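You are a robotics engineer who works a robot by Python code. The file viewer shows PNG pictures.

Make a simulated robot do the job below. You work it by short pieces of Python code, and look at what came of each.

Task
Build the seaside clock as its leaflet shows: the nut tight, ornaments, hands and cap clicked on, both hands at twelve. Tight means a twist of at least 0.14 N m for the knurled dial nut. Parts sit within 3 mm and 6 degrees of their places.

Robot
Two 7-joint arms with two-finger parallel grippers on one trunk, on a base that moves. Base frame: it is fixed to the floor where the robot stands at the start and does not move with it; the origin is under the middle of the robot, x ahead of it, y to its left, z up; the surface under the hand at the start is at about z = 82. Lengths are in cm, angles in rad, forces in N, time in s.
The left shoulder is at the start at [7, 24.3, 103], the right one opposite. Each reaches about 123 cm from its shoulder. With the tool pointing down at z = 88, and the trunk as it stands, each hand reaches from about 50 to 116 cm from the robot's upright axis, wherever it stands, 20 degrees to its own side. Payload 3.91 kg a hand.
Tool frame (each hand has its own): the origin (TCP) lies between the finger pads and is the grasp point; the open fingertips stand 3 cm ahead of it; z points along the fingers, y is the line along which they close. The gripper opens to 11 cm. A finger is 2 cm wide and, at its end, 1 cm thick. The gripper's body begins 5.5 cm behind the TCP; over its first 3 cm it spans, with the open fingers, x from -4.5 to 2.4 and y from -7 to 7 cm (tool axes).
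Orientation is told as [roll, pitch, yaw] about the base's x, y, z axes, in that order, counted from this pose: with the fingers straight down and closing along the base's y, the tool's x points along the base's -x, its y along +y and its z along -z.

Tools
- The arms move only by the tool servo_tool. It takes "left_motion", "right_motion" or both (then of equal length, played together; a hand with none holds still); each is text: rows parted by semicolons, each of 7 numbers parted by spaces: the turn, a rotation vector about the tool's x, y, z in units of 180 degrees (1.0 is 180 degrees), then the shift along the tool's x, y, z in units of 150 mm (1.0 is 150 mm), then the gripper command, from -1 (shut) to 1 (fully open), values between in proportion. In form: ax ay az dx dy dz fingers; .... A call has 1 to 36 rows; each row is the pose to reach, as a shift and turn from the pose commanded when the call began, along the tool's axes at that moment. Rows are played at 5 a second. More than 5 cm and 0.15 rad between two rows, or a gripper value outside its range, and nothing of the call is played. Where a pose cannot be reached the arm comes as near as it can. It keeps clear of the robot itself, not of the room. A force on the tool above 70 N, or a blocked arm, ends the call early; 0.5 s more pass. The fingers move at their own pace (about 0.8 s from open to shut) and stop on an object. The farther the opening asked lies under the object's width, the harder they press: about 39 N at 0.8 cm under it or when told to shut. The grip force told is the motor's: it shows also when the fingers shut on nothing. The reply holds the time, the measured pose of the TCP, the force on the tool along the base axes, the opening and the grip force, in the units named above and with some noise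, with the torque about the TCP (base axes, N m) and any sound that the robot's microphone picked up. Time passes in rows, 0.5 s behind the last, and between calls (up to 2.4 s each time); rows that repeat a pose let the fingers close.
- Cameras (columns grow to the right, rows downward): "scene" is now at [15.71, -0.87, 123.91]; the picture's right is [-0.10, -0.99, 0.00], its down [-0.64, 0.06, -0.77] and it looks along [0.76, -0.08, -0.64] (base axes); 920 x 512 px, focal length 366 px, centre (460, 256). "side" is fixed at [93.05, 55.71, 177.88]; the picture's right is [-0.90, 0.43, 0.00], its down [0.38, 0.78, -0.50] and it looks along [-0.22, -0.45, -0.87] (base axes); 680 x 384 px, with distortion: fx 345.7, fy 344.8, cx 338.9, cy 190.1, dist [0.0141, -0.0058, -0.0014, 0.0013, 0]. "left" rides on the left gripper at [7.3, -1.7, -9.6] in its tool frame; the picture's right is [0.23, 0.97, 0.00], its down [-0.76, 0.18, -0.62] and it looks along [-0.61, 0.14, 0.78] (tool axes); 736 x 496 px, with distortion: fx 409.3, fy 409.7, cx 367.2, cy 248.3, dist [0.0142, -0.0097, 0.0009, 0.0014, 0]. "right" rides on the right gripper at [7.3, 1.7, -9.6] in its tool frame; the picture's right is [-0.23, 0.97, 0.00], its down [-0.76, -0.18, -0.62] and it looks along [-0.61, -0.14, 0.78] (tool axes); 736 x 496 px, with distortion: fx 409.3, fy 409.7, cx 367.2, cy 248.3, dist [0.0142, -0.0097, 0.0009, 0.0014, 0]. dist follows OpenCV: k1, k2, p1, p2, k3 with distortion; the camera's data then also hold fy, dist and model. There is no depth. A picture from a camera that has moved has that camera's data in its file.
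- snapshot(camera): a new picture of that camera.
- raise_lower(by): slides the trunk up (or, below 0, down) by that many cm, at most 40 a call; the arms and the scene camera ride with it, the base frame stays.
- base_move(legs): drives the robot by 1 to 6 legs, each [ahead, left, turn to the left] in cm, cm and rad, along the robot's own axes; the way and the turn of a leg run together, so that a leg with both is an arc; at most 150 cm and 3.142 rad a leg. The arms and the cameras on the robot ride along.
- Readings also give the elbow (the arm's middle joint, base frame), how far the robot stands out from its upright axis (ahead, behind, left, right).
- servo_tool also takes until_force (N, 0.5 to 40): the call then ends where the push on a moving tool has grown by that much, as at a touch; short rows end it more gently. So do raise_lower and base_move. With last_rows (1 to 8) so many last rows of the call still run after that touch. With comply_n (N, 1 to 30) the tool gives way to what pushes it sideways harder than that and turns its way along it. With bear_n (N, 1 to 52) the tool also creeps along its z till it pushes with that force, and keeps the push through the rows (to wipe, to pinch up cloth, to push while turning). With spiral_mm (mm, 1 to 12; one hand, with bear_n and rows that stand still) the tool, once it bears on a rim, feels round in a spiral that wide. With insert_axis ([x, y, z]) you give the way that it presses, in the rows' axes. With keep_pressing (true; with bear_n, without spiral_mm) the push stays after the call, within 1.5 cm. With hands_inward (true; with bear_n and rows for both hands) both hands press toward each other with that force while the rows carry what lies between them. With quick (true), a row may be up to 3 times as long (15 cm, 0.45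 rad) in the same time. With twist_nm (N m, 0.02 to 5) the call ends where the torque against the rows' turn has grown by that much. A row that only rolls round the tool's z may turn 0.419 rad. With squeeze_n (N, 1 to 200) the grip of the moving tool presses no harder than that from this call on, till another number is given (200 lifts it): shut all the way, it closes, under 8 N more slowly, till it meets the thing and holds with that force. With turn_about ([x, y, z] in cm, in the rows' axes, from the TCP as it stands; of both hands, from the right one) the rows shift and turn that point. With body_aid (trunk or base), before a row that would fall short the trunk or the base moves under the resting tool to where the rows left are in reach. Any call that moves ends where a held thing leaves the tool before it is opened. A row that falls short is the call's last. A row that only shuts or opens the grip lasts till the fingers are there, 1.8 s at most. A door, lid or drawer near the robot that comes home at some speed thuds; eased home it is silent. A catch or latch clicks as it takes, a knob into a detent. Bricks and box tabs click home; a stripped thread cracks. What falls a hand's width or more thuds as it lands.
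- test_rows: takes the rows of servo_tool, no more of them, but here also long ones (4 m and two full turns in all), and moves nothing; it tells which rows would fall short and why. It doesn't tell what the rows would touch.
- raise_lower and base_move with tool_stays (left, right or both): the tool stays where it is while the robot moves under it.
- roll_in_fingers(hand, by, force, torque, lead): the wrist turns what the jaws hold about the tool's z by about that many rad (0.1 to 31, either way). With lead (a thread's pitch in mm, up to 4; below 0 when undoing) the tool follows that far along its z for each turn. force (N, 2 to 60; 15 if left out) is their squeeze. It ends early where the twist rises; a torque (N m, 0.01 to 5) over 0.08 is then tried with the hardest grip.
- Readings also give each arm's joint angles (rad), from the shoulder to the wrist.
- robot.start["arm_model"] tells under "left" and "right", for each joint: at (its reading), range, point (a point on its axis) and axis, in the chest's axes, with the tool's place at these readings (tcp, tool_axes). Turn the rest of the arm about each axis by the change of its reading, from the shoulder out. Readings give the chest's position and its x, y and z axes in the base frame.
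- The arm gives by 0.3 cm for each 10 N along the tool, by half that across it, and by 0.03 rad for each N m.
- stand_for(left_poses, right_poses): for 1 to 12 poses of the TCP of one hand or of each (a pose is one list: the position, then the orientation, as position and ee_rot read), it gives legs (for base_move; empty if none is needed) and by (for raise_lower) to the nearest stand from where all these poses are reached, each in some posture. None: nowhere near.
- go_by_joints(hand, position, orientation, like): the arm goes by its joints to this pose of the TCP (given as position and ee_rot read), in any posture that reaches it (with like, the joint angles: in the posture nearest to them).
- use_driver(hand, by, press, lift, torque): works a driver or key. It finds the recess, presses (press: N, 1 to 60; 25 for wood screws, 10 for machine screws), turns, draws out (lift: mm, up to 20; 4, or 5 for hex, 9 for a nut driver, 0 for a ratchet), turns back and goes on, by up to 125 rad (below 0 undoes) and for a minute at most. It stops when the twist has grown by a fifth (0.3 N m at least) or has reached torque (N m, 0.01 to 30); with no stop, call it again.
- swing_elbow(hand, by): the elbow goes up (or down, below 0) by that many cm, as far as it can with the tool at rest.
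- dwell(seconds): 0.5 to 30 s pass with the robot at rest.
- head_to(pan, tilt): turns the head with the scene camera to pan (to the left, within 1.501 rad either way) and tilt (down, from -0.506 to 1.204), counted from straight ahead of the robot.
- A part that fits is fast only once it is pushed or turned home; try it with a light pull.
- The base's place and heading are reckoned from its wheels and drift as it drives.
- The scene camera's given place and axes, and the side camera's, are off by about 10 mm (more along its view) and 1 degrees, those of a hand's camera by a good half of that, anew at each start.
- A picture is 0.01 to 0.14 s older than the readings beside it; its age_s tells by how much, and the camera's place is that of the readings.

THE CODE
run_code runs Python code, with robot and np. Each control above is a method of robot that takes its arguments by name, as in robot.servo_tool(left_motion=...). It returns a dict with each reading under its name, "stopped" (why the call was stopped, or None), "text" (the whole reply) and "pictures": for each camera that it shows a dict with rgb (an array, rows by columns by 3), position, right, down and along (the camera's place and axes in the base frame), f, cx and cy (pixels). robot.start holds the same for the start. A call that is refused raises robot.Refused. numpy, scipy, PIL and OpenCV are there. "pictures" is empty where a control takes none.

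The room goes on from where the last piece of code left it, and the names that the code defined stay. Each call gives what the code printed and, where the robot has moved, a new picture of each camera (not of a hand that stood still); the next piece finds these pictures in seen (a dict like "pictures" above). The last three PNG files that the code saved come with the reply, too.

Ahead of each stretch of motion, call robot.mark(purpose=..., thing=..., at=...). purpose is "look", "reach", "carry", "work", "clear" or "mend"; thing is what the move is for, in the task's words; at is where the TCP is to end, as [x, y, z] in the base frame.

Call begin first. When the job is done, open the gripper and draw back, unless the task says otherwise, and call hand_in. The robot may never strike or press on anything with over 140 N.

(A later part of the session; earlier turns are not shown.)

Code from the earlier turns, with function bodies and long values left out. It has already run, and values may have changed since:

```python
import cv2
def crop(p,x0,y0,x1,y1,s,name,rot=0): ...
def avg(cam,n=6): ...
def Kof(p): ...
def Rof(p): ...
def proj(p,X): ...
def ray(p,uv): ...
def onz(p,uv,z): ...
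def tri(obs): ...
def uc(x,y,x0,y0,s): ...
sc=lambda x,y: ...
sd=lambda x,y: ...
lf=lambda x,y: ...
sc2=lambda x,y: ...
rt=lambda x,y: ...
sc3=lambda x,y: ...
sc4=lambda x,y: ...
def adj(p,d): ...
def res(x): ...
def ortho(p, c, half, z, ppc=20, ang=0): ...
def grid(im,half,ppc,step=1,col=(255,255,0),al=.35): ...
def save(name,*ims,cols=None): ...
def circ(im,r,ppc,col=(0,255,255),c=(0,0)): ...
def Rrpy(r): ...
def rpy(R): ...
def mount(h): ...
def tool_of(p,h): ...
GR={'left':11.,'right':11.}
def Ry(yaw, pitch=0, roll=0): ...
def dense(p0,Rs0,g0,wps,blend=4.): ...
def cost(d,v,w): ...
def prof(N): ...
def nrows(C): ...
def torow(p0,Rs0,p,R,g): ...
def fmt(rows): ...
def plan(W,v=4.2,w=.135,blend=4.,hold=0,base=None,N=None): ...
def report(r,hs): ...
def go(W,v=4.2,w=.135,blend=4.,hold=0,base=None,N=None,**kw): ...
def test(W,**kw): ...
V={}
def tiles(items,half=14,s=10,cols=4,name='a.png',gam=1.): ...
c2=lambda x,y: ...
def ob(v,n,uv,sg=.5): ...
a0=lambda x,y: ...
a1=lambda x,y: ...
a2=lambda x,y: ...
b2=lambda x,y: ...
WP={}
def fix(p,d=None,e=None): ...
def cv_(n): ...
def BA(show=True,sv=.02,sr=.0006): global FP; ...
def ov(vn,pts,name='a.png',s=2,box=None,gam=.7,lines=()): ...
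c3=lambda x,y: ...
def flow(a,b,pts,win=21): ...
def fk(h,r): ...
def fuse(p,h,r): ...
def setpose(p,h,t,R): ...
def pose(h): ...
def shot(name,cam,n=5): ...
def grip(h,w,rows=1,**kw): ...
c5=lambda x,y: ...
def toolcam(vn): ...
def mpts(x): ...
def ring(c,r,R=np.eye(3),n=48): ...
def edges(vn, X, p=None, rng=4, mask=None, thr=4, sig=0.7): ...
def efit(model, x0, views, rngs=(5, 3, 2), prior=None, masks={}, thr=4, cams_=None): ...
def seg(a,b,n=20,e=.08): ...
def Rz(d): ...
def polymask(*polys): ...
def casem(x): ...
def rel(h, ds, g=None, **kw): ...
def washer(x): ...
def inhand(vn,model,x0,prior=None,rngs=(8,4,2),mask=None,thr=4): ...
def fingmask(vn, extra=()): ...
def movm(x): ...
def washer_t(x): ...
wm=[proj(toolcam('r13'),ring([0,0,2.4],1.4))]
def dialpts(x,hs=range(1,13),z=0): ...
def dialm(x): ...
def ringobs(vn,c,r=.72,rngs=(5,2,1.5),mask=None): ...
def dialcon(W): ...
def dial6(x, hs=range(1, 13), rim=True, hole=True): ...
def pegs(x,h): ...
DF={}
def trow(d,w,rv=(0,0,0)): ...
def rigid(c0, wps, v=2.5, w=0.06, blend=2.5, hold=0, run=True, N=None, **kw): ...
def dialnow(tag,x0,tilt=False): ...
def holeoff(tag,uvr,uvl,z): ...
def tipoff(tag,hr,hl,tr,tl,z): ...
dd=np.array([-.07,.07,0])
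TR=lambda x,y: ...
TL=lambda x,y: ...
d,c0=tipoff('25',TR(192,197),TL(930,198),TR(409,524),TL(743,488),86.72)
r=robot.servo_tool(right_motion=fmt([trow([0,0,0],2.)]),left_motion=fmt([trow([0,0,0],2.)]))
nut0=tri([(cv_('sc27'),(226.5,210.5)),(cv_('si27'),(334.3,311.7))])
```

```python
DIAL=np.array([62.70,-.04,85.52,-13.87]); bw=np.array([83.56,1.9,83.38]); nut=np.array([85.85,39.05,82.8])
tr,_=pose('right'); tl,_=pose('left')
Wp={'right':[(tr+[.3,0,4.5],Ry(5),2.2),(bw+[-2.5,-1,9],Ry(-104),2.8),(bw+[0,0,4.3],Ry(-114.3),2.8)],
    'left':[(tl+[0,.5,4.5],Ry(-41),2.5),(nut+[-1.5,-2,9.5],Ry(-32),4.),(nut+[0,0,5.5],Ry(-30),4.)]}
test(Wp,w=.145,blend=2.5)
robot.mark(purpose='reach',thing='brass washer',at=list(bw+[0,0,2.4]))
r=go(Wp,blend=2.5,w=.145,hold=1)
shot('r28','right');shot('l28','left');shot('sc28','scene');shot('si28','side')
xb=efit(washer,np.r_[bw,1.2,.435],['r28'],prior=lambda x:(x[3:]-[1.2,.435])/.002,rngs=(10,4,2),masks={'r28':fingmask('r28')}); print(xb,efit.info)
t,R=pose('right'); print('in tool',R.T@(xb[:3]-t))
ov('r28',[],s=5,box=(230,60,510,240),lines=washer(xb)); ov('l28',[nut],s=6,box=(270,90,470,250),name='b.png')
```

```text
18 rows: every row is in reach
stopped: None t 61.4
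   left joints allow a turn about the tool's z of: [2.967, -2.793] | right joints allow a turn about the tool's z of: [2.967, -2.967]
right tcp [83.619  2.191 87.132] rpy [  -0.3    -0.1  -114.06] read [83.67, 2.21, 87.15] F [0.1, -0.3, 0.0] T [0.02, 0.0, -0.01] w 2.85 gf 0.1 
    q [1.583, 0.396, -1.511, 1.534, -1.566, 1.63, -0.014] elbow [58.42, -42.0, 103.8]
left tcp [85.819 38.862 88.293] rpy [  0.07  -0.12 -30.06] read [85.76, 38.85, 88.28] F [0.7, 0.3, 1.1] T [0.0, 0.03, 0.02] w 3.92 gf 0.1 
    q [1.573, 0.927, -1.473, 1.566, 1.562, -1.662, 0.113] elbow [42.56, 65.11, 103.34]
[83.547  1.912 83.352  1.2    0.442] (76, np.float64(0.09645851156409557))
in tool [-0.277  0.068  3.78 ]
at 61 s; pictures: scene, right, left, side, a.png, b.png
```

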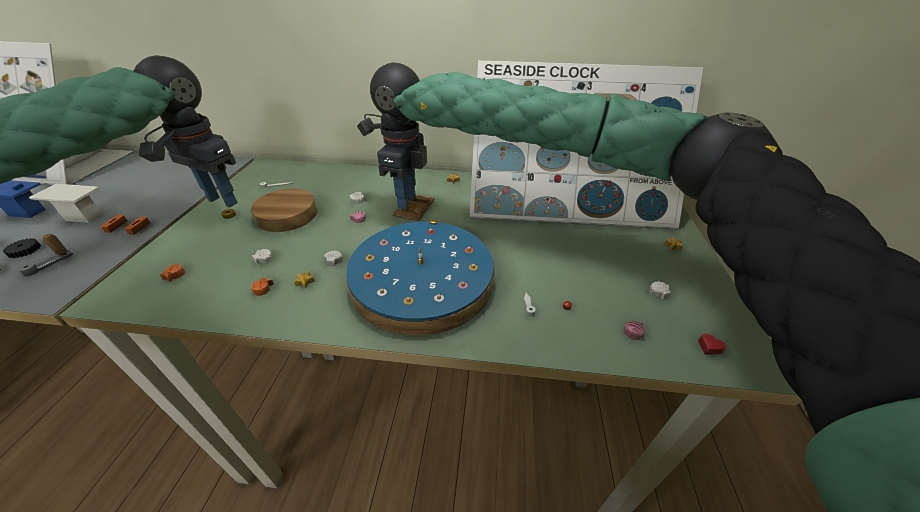

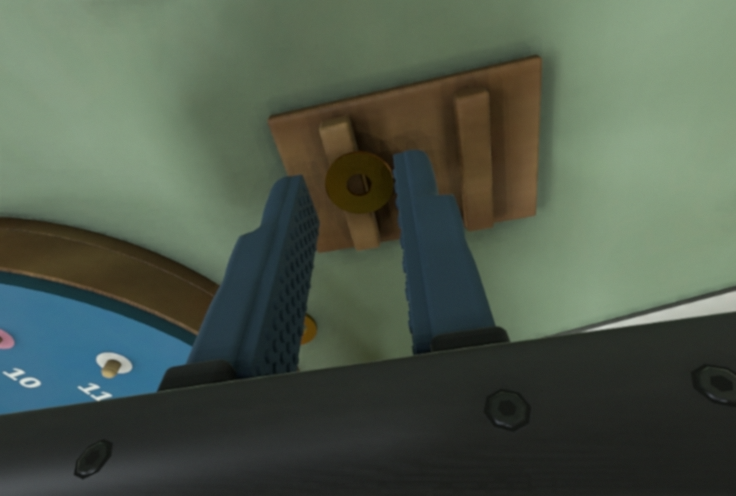

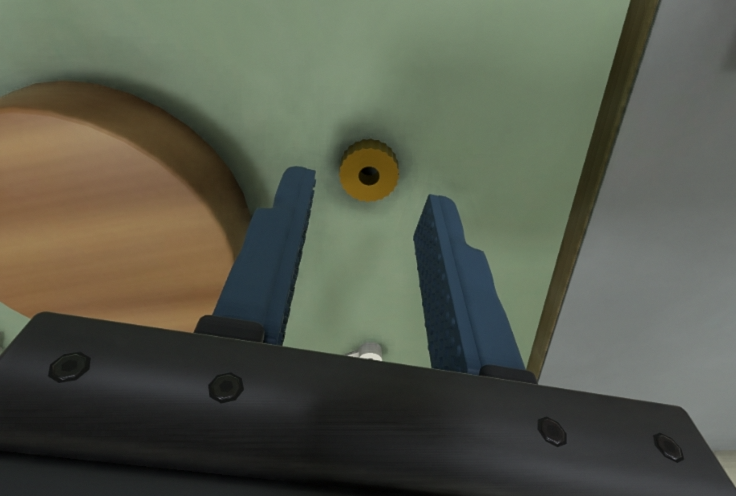

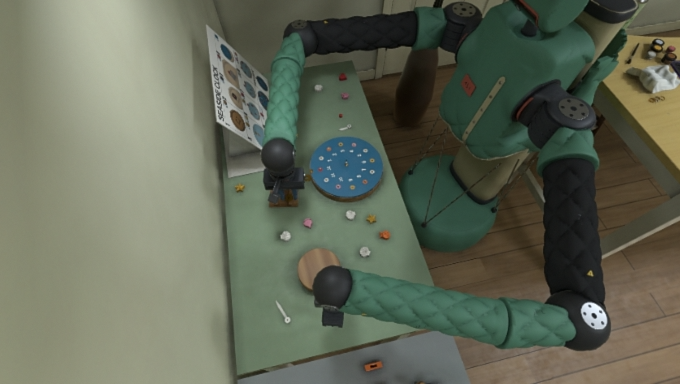

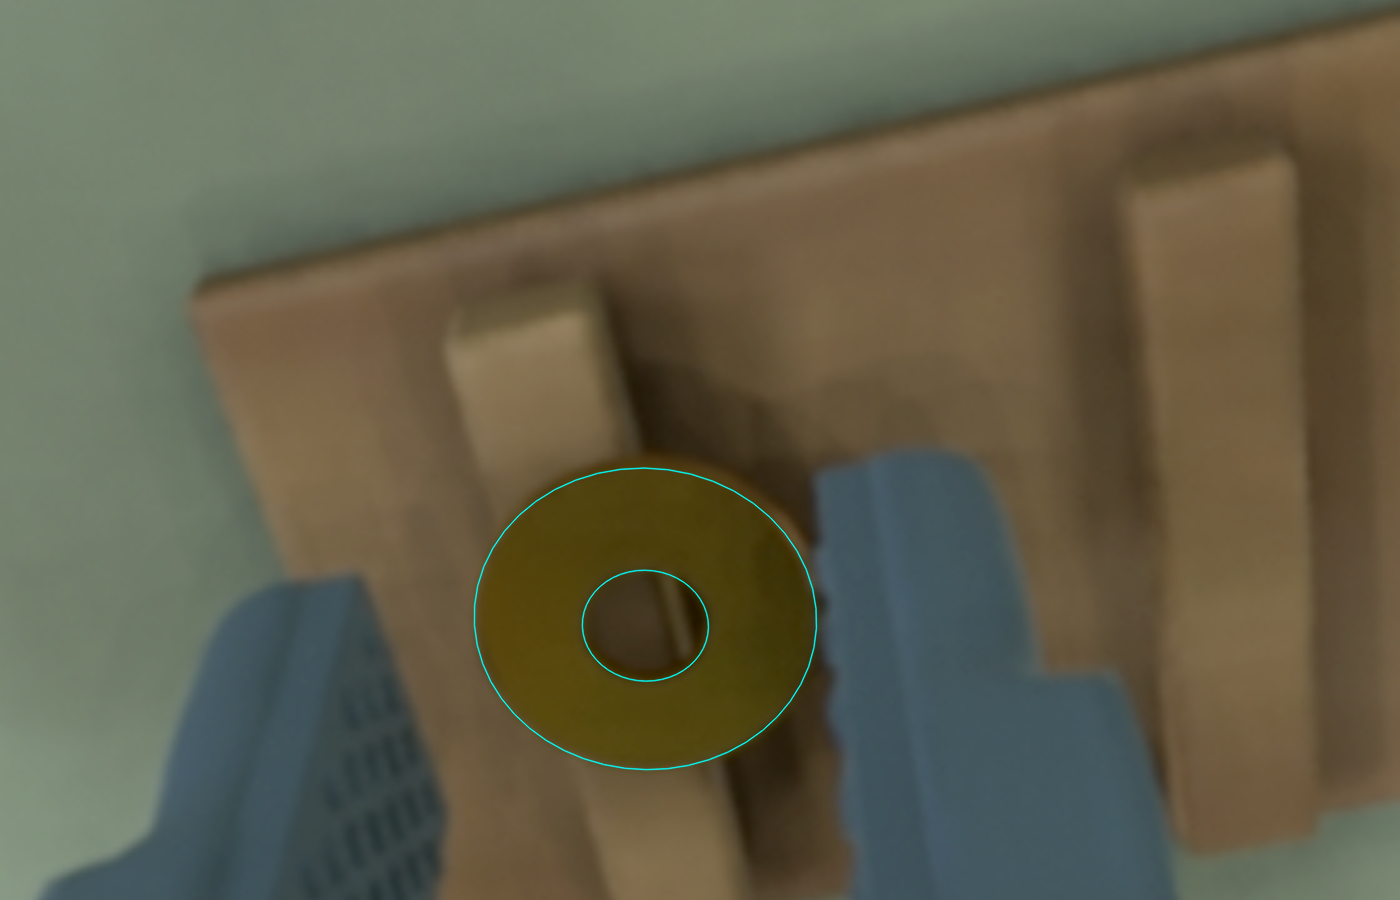

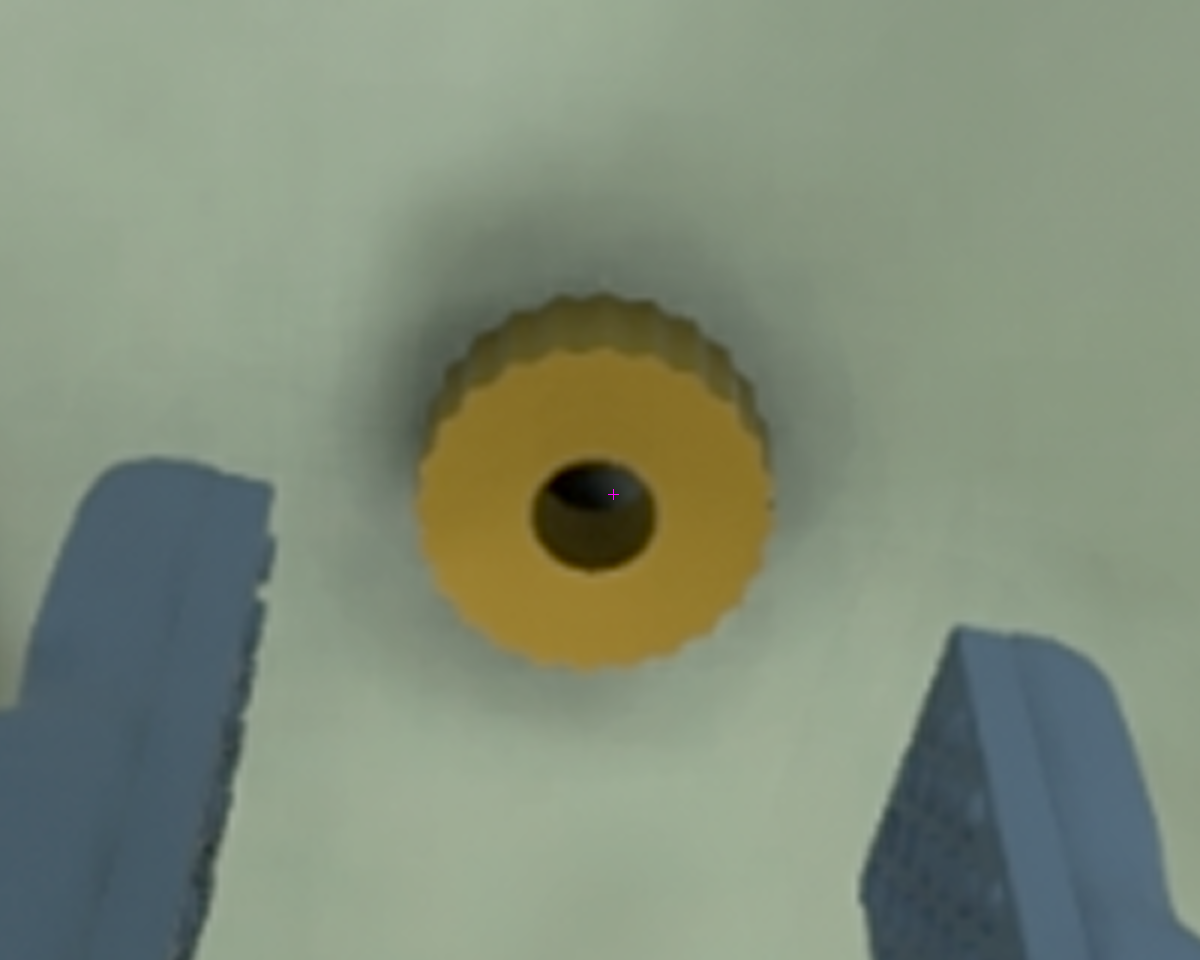

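```python
def nutm(x): return [ring(x[:3],x[3],n=96),ring(x[:3],x[4])]
xn=efit(nutm,[85.9,38.9,82.8,1.25,.43],['l28'],prior=lambda x:(x[2]-82.8)/.001,rngs=(6,3,2)); print('nut',xn,efit.info)
p=cv_('l28'); u=uc(600,295,270,90,6)
for zb in (81.9,82.0,82.1): q=onz(p,u,zb); print(zb,np.linalg.norm(q[:2]-xn[:2]))
r=robot.servo_tool(right_motion=fmt([trow([-.15,.03,.4],3.15),trow([-.2,.04,1.],3.15),trow([-.2,.04,1.3],3.15),trow([-.2,.04,1.3],1.6)]),squeeze_n=14); GR['right']=1.6; report(r,['right'])
shot('r29','right')
xw=inhand('r29',washer,[0,0,2.45,1.2,.44],lambda x:(x[3:]-[1.2,.44])/.002); print(xw,efit.info)
t,R=pose('right'); ov('r29',[],s=5,box=(230,80,510,260),lines=[t+c@R.T for c in washer(xw)])
SH=np.array([62.68,-.08,84.45])
if 2.0<r['right_grip_width']<2.5:
    robot.mark(purpose='carry',thing='brass washer',at=[SH[0],SH[1],88.6])
    r=go({'right':[([83.2,1.85,93],Ry(-102)),([SH[0]+2,SH[1],93.5],Ry(-32)),([SH[0],SH[1],92.],Ry(-25))]},blend=3,w=.145,hold=1)
    shot('r30','right'); 
    x=efit(lambda x:dial6(x,hole=False,rim=False),DIAL,['r30'],masks={'r30':fingmask('r30',wm)},rngs=(8,3,1.5)); print(x,efit.info); t,R=pose('right'); print('need',x[:3]-(t+R@xw[:3]))
    ov('r30',[x[:3],x[:3]+[0,0,3.25]],lines=dial6(x),name='b.png')
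```

```text
nut [85.972 38.873 82.8    1.231  0.431] (146, np.float64(0.15688597290961825))
81.9 1.230015679186137
82.0 1.2727883369575705
82.1 1.3155617442342171
stopped: None t 63.7
   right joints allow a turn about the tool's z of: [2.967, -2.967]
right tcp [83.321  1.816 85.874] rpy [  -0.27    0.13 -114.01] read [83.31, 1.83, 85.91] F [-0.7, 1.2, 0.4] T [0.02, 0.02, -0.03] w 2.35 gf 11.5 
    q [1.571, 0.407, -1.517, 1.546, -1.578, 1.618, -0.012] elbow [58.14, -42.33, 103.3]
[ 0.15  -0.018  2.584  1.2    0.44 ] (66, np.float64(0.15304434889709573))
stopped: None t 66.7
   right joints allow a turn about the tool's z of: [4.189, -1.745]
right tcp [62.858 -0.093 92.008] rpy [  0.09   0.05 -25.5 ] read [62.83, -0.04, 92.01] F [0.8, 0.5, 0.4] T [-0.01, -0.02, 0.01] w 2.35 gf 11.2 
    q [1.59, 0.55, -1.424, 2.053, -1.494, 1.698, -1.189] elbow [55.16, -49.2, 104.67]
[ 62.625  -0.112  85.536 -13.892] (205, np.float64(0.18114505752893023))
need [-0.089 -0.072 -3.888]
at 67 s; pictures: scene, right, side, a.png, b.png
```

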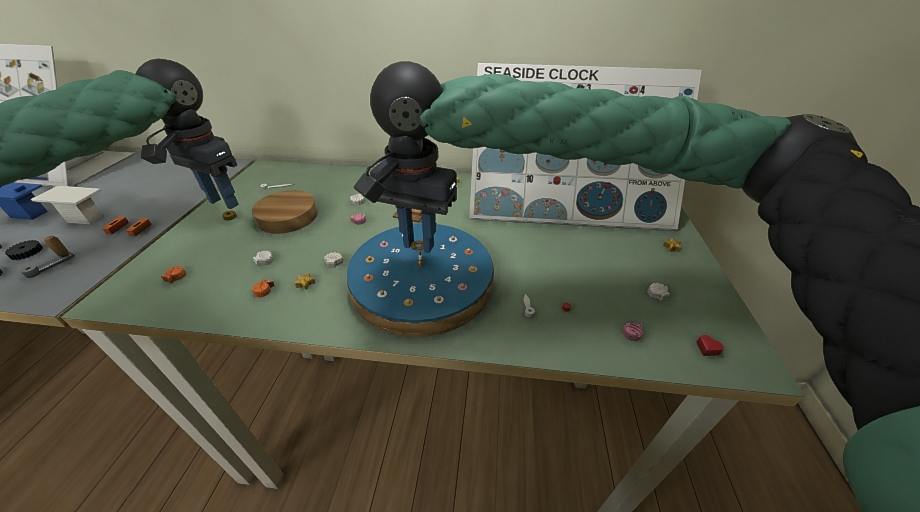

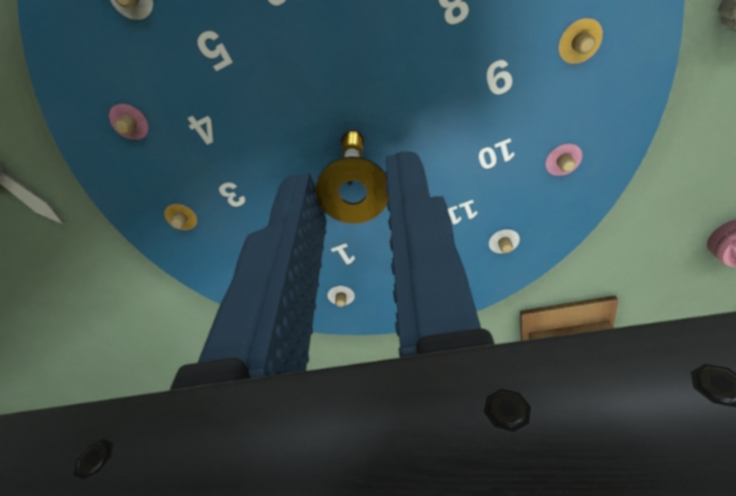

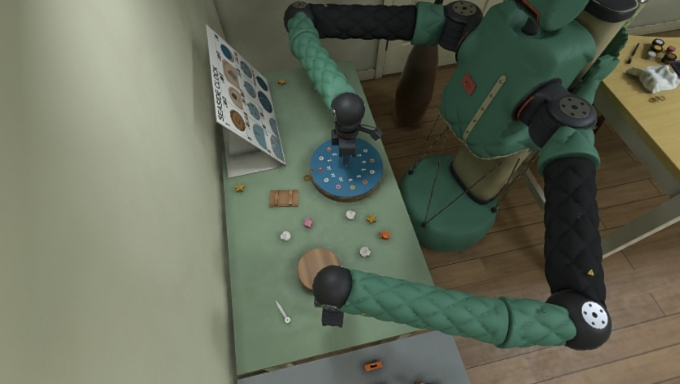

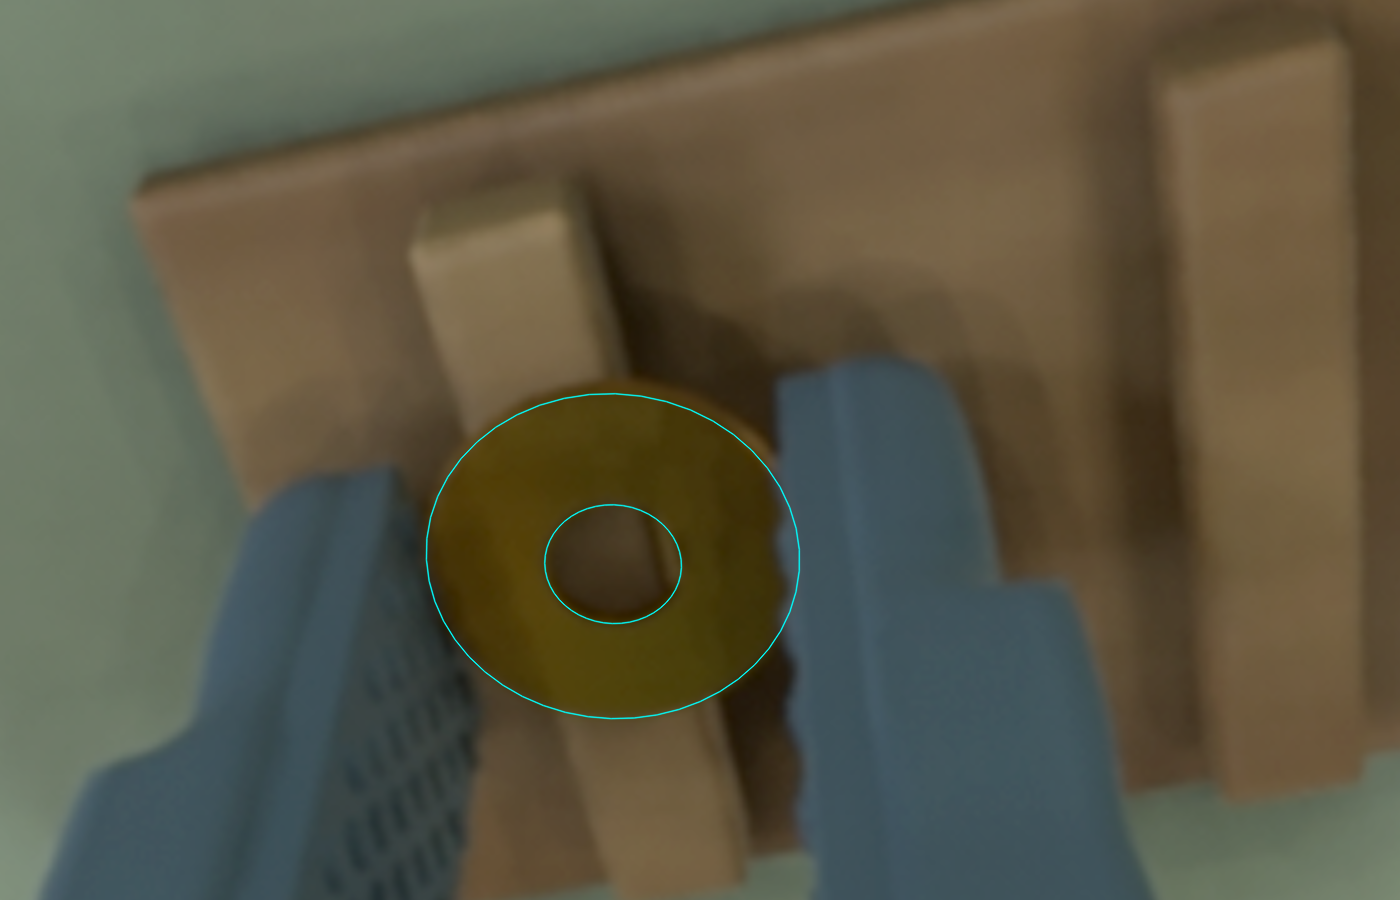

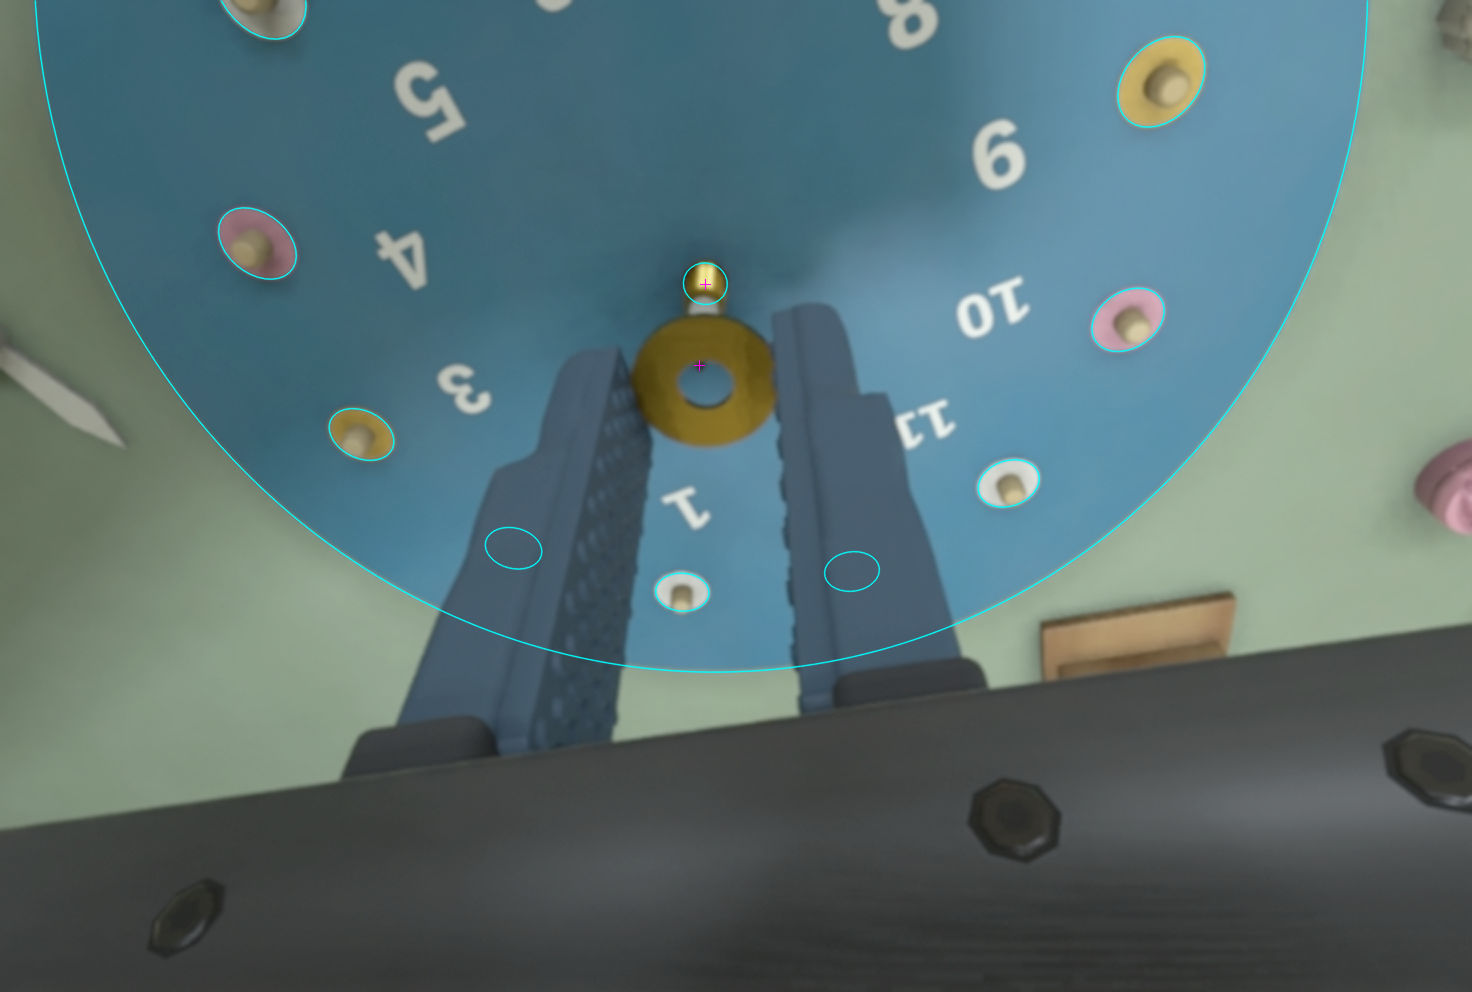

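```python
d=np.array([-.02,-.05,0])
r=rel('right',[d-[0,0,z] for z in (.4,1.,1.6,2.1,2.45)],until_force=4)
shot('r31','right'); t,R=pose('right')
x=efit(lambda x:dial6(x,hole=False,rim=False),DIAL,['r31'],masks={'r31':fingmask('r31',wm)},rngs=(8,3,1.5)); print(x,efit.info)
xw=np.array([.2,-.012,2.5,1.2,.44]); print('need',x[:3]-(t+R@xw[:3]))
ov('r31',[x[:3]+[0,0,3.25]],s=8,box=(280,130,430,270),lines=[t+c@R.T for c in washer(xw)])
```

```text
stopped: None t 68.1
   right joints allow a turn about the tool's z of: [4.189, -1.745]
right tcp [62.853  0.037 89.593] rpy [ -0.11   0.08 -25.24] read [62.87, 0.07, 89.61] F [-0.7, 0.2, -0.1] T [0.02, 0.04, -0.02] w 2.35 gf 12.1 
    q [1.564, 0.552, -1.442, 2.059, -1.525, 1.682, -1.192] elbow [54.97, -49.26, 103.52]
[ 62.734  -0.027  85.488 -13.879] (203, np.float64(0.18286992135456367))
need [ 0.072 -0.135 -1.605]
at 68 s; pictures: scene, right, side, a.png
```

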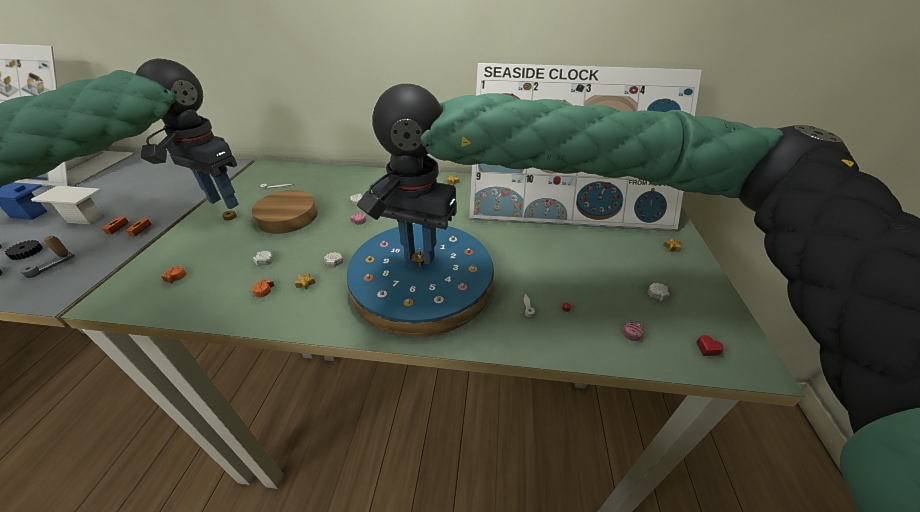

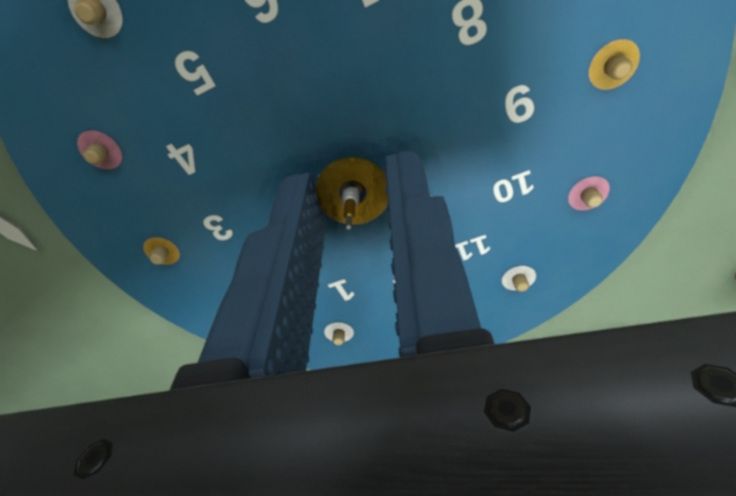

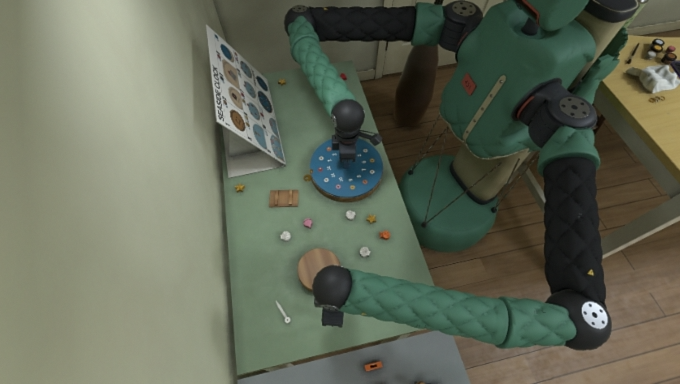

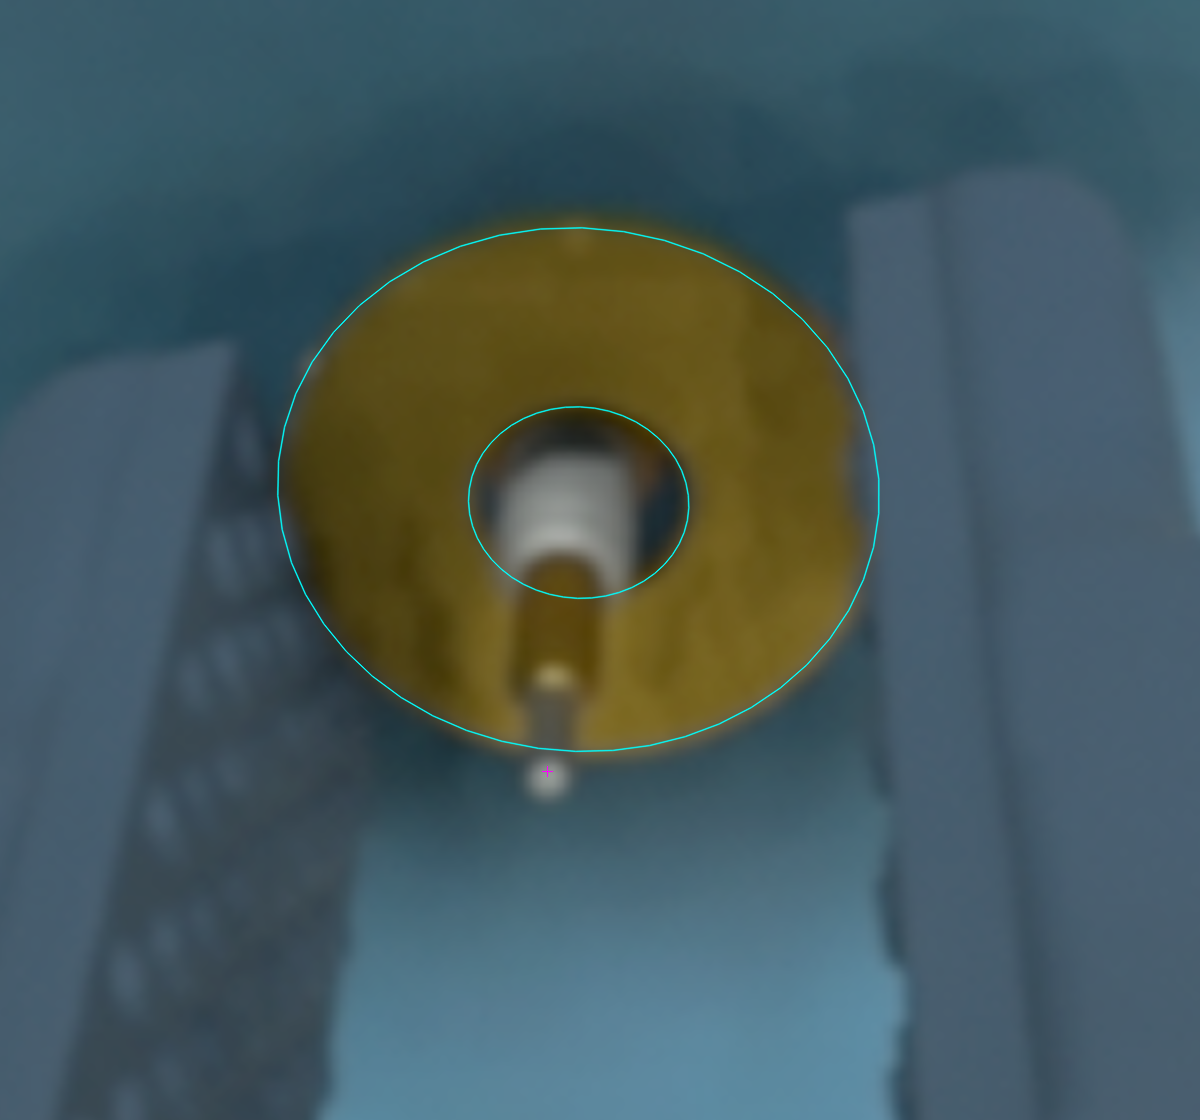

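```python
d=np.array([.04,-.08,0])
r=rel('right',[d-[0,0,z] for z in (0,.15,.35,.6,.8,.97)],until_force=4.5)
shot('r32','right'); t,R=pose('right')
x=efit(lambda x:dial6(x,hole=False,rim=False),DIAL,['r32'],masks={'r32':fingmask('r32',wm)},rngs=(8,3,1.5)); print(x,efit.info)
print('need',x[:3]-(t+R@xw[:3]))
ov('r32',[x[:3]+[0,0,3.25]],s=8,box=(280,130,430,290),lines=[t+c@R.T for c in washer(xw)])
```

```text
stopped: None t 69.6
   right joints allow a turn about the tool's z of: [4.189, -1.745]
right tcp [62.874 -0.167 88.825] rpy [ -0.09  -0.03 -25.21] read [62.85, -0.18, 88.86] F [0.2, 0.4, -0.7] T [0.02, 0.01, 0.02] w 2.35 gf 11.4 
    q [1.553, 0.555, -1.449, 2.059, -1.539, 1.676, -1.196] elbow [54.95, -49.8, 103.09]
[ 62.682  -0.07   85.558 -13.833] (184, np.float64(0.16832805780501914))
need [-0.006  0.027 -0.767]
at 70 s; pictures: scene, right, side, a.png
```

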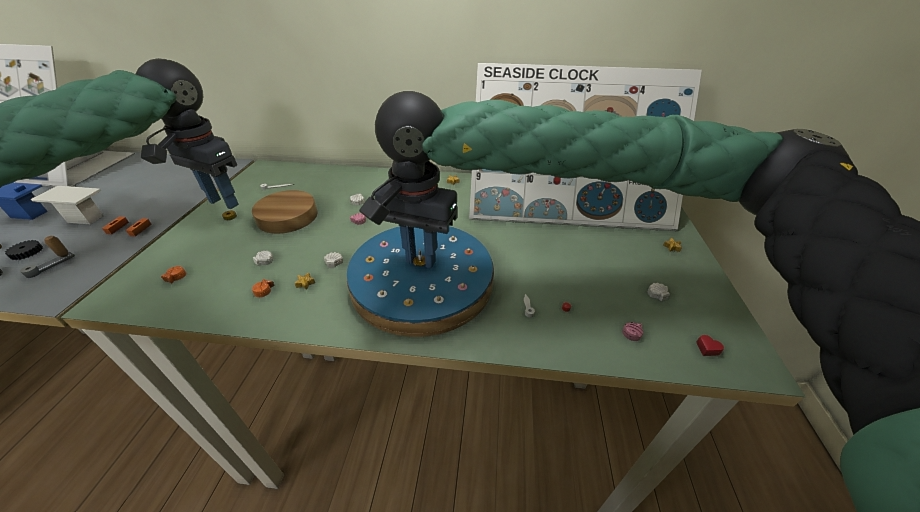

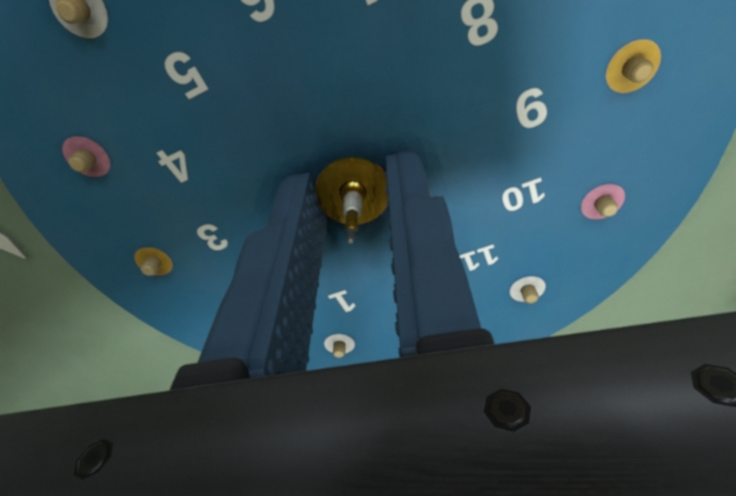

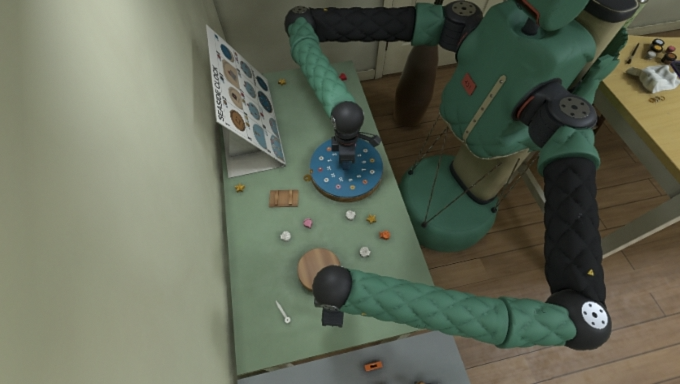

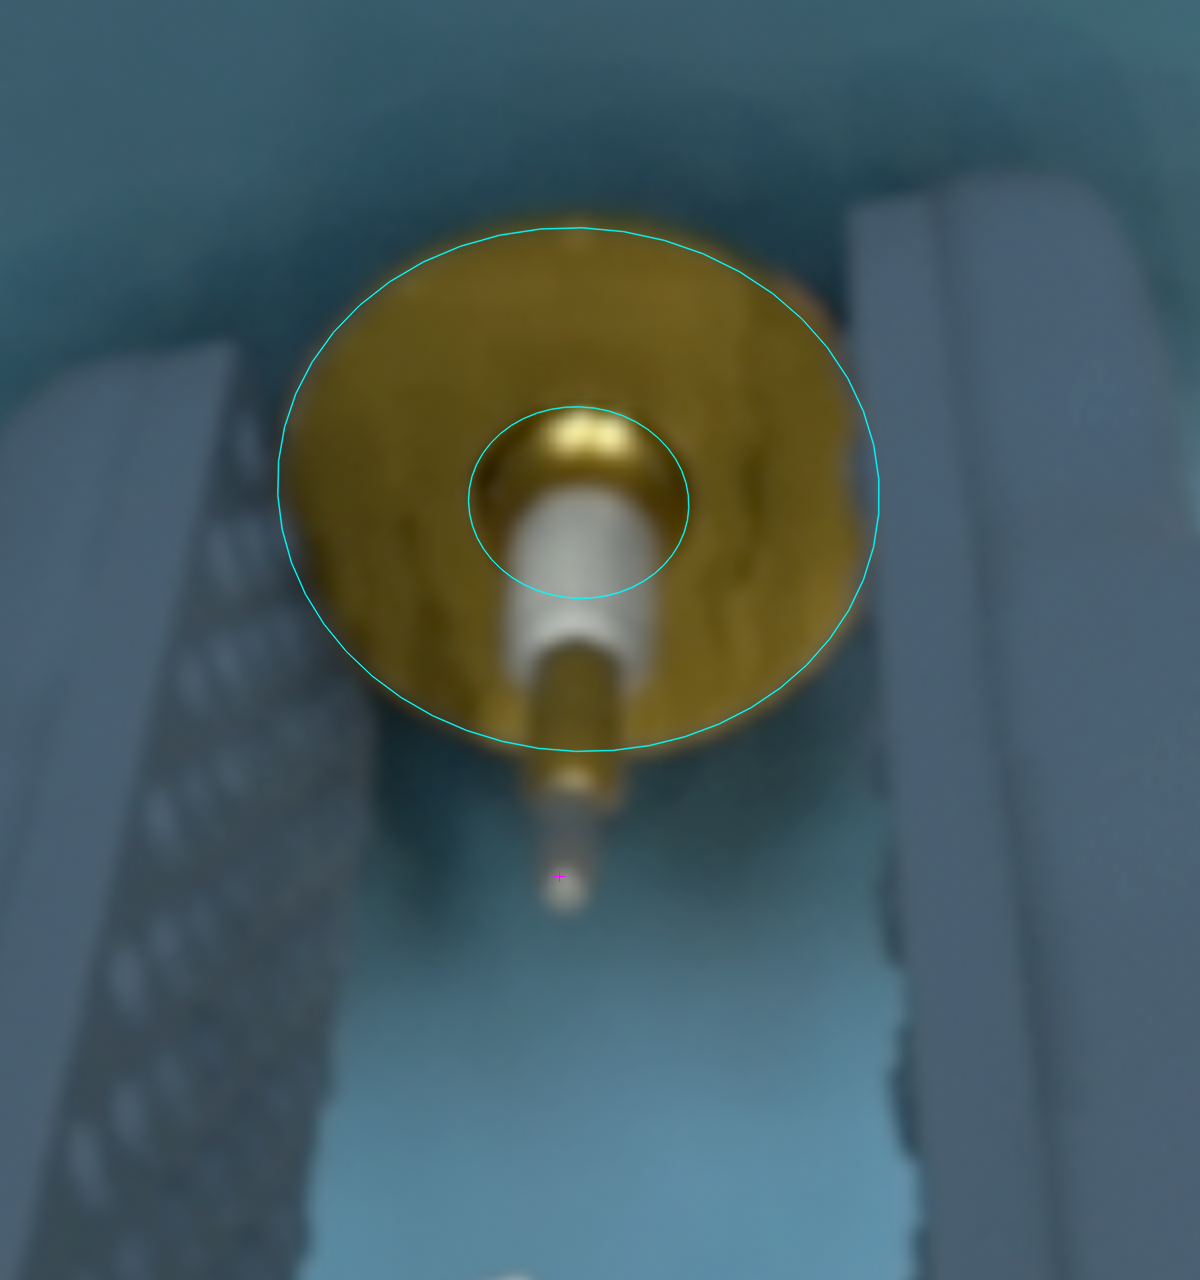

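```python
robot.mark(purpose='carry',thing='brass washer',at=[62.87,-.15,88.62])
r=robot.servo_tool(right_motion=fmt([trow([0,0,.2],1.6),trow([0,0,.2],3.3)])); GR['right']=3.3; report(r,['right'])
shot('r33','right'); shot('sc33','scene'); ov('r33',[],s=8,box=(280,130,430,290))
ORN={'star1':WP['star1'],'star2':WP['star2'],'star3':WP['star3'],'heart':WP['heart'],'shell1':WP['shell1'],'shell2':WP['shell2'],'pink1':WP['pink1'],'pink2':WP['pink2'],'fish1':WP['fish1'],'fish2':WP['fish2']}
ORN['shell3']=onz(cv_('r18'),(205,113),82.95); ORN['shell4']=onz(cv_('l0'),(311,135),82.95)
best={'star1':['l0','l26'],'star2':['r0','sc0'],'star3':['r10','r11'],'heart':['sc0','si0'],'shell1':['l0','l26'],'shell2':['r2','r0'],'pink1':['l23','r13'],'pink2':['sc0','si0'],'fish1':['l0','si0'],'fish2':['l0','si0'],'shell3':['r18','r19'],'shell4':['l0','l17']}
ims=[]
for n,vs in best.items():
    print(n,ORN[n])
    for v in vs:
        im=grid(ortho(cv_(v),ORN[n],2.6,82.9,45),2.6,45,al=.2); cv2.putText(im,n+' '+v,(3,14),0,.5,(255,255,255),1); ims.append(im)
save('b.png',*ims,cols=6)
```

```text
stopped: None t 70.3
   right joints allow a turn about the tool's z of: [4.189, -1.745]
right tcp [62.856 -0.129 88.472] rpy [ -0.22   0.1  -25.23] read [62.82, -0.06, 88.5] F [-0.6, -0.9, -1.0] T [0.01, -0.03, 0.01] w 3.32 gf 0.1 
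    q [1.552, 0.555, -1.45, 2.059, -1.541, 1.676, -1.196] elbow [54.8, -49.55, 102.86]
star1 [63.742 19.31  82.799]
star2 [ 66.502 -47.663  82.798]
star3 [96.306 -8.572 82.796]
heart [ 44.08  -39.687  83.074]
shell1 [68.94  15.457 83.   ]
shell2 [ 55.137 -38.282  83.001]
pink1 [81.583 12.082 82.862]
pink2 [ 47.828 -30.197  82.862]
fish1 [68.036 41.253 82.959]
fish2 [62.484 25.855 82.958]
shell3 [89.312 13.127 82.95 ]
shell4 [70.555 27.837 82.95 ]
at 70 s; pictures: scene, right, side, a.png, b.png
```

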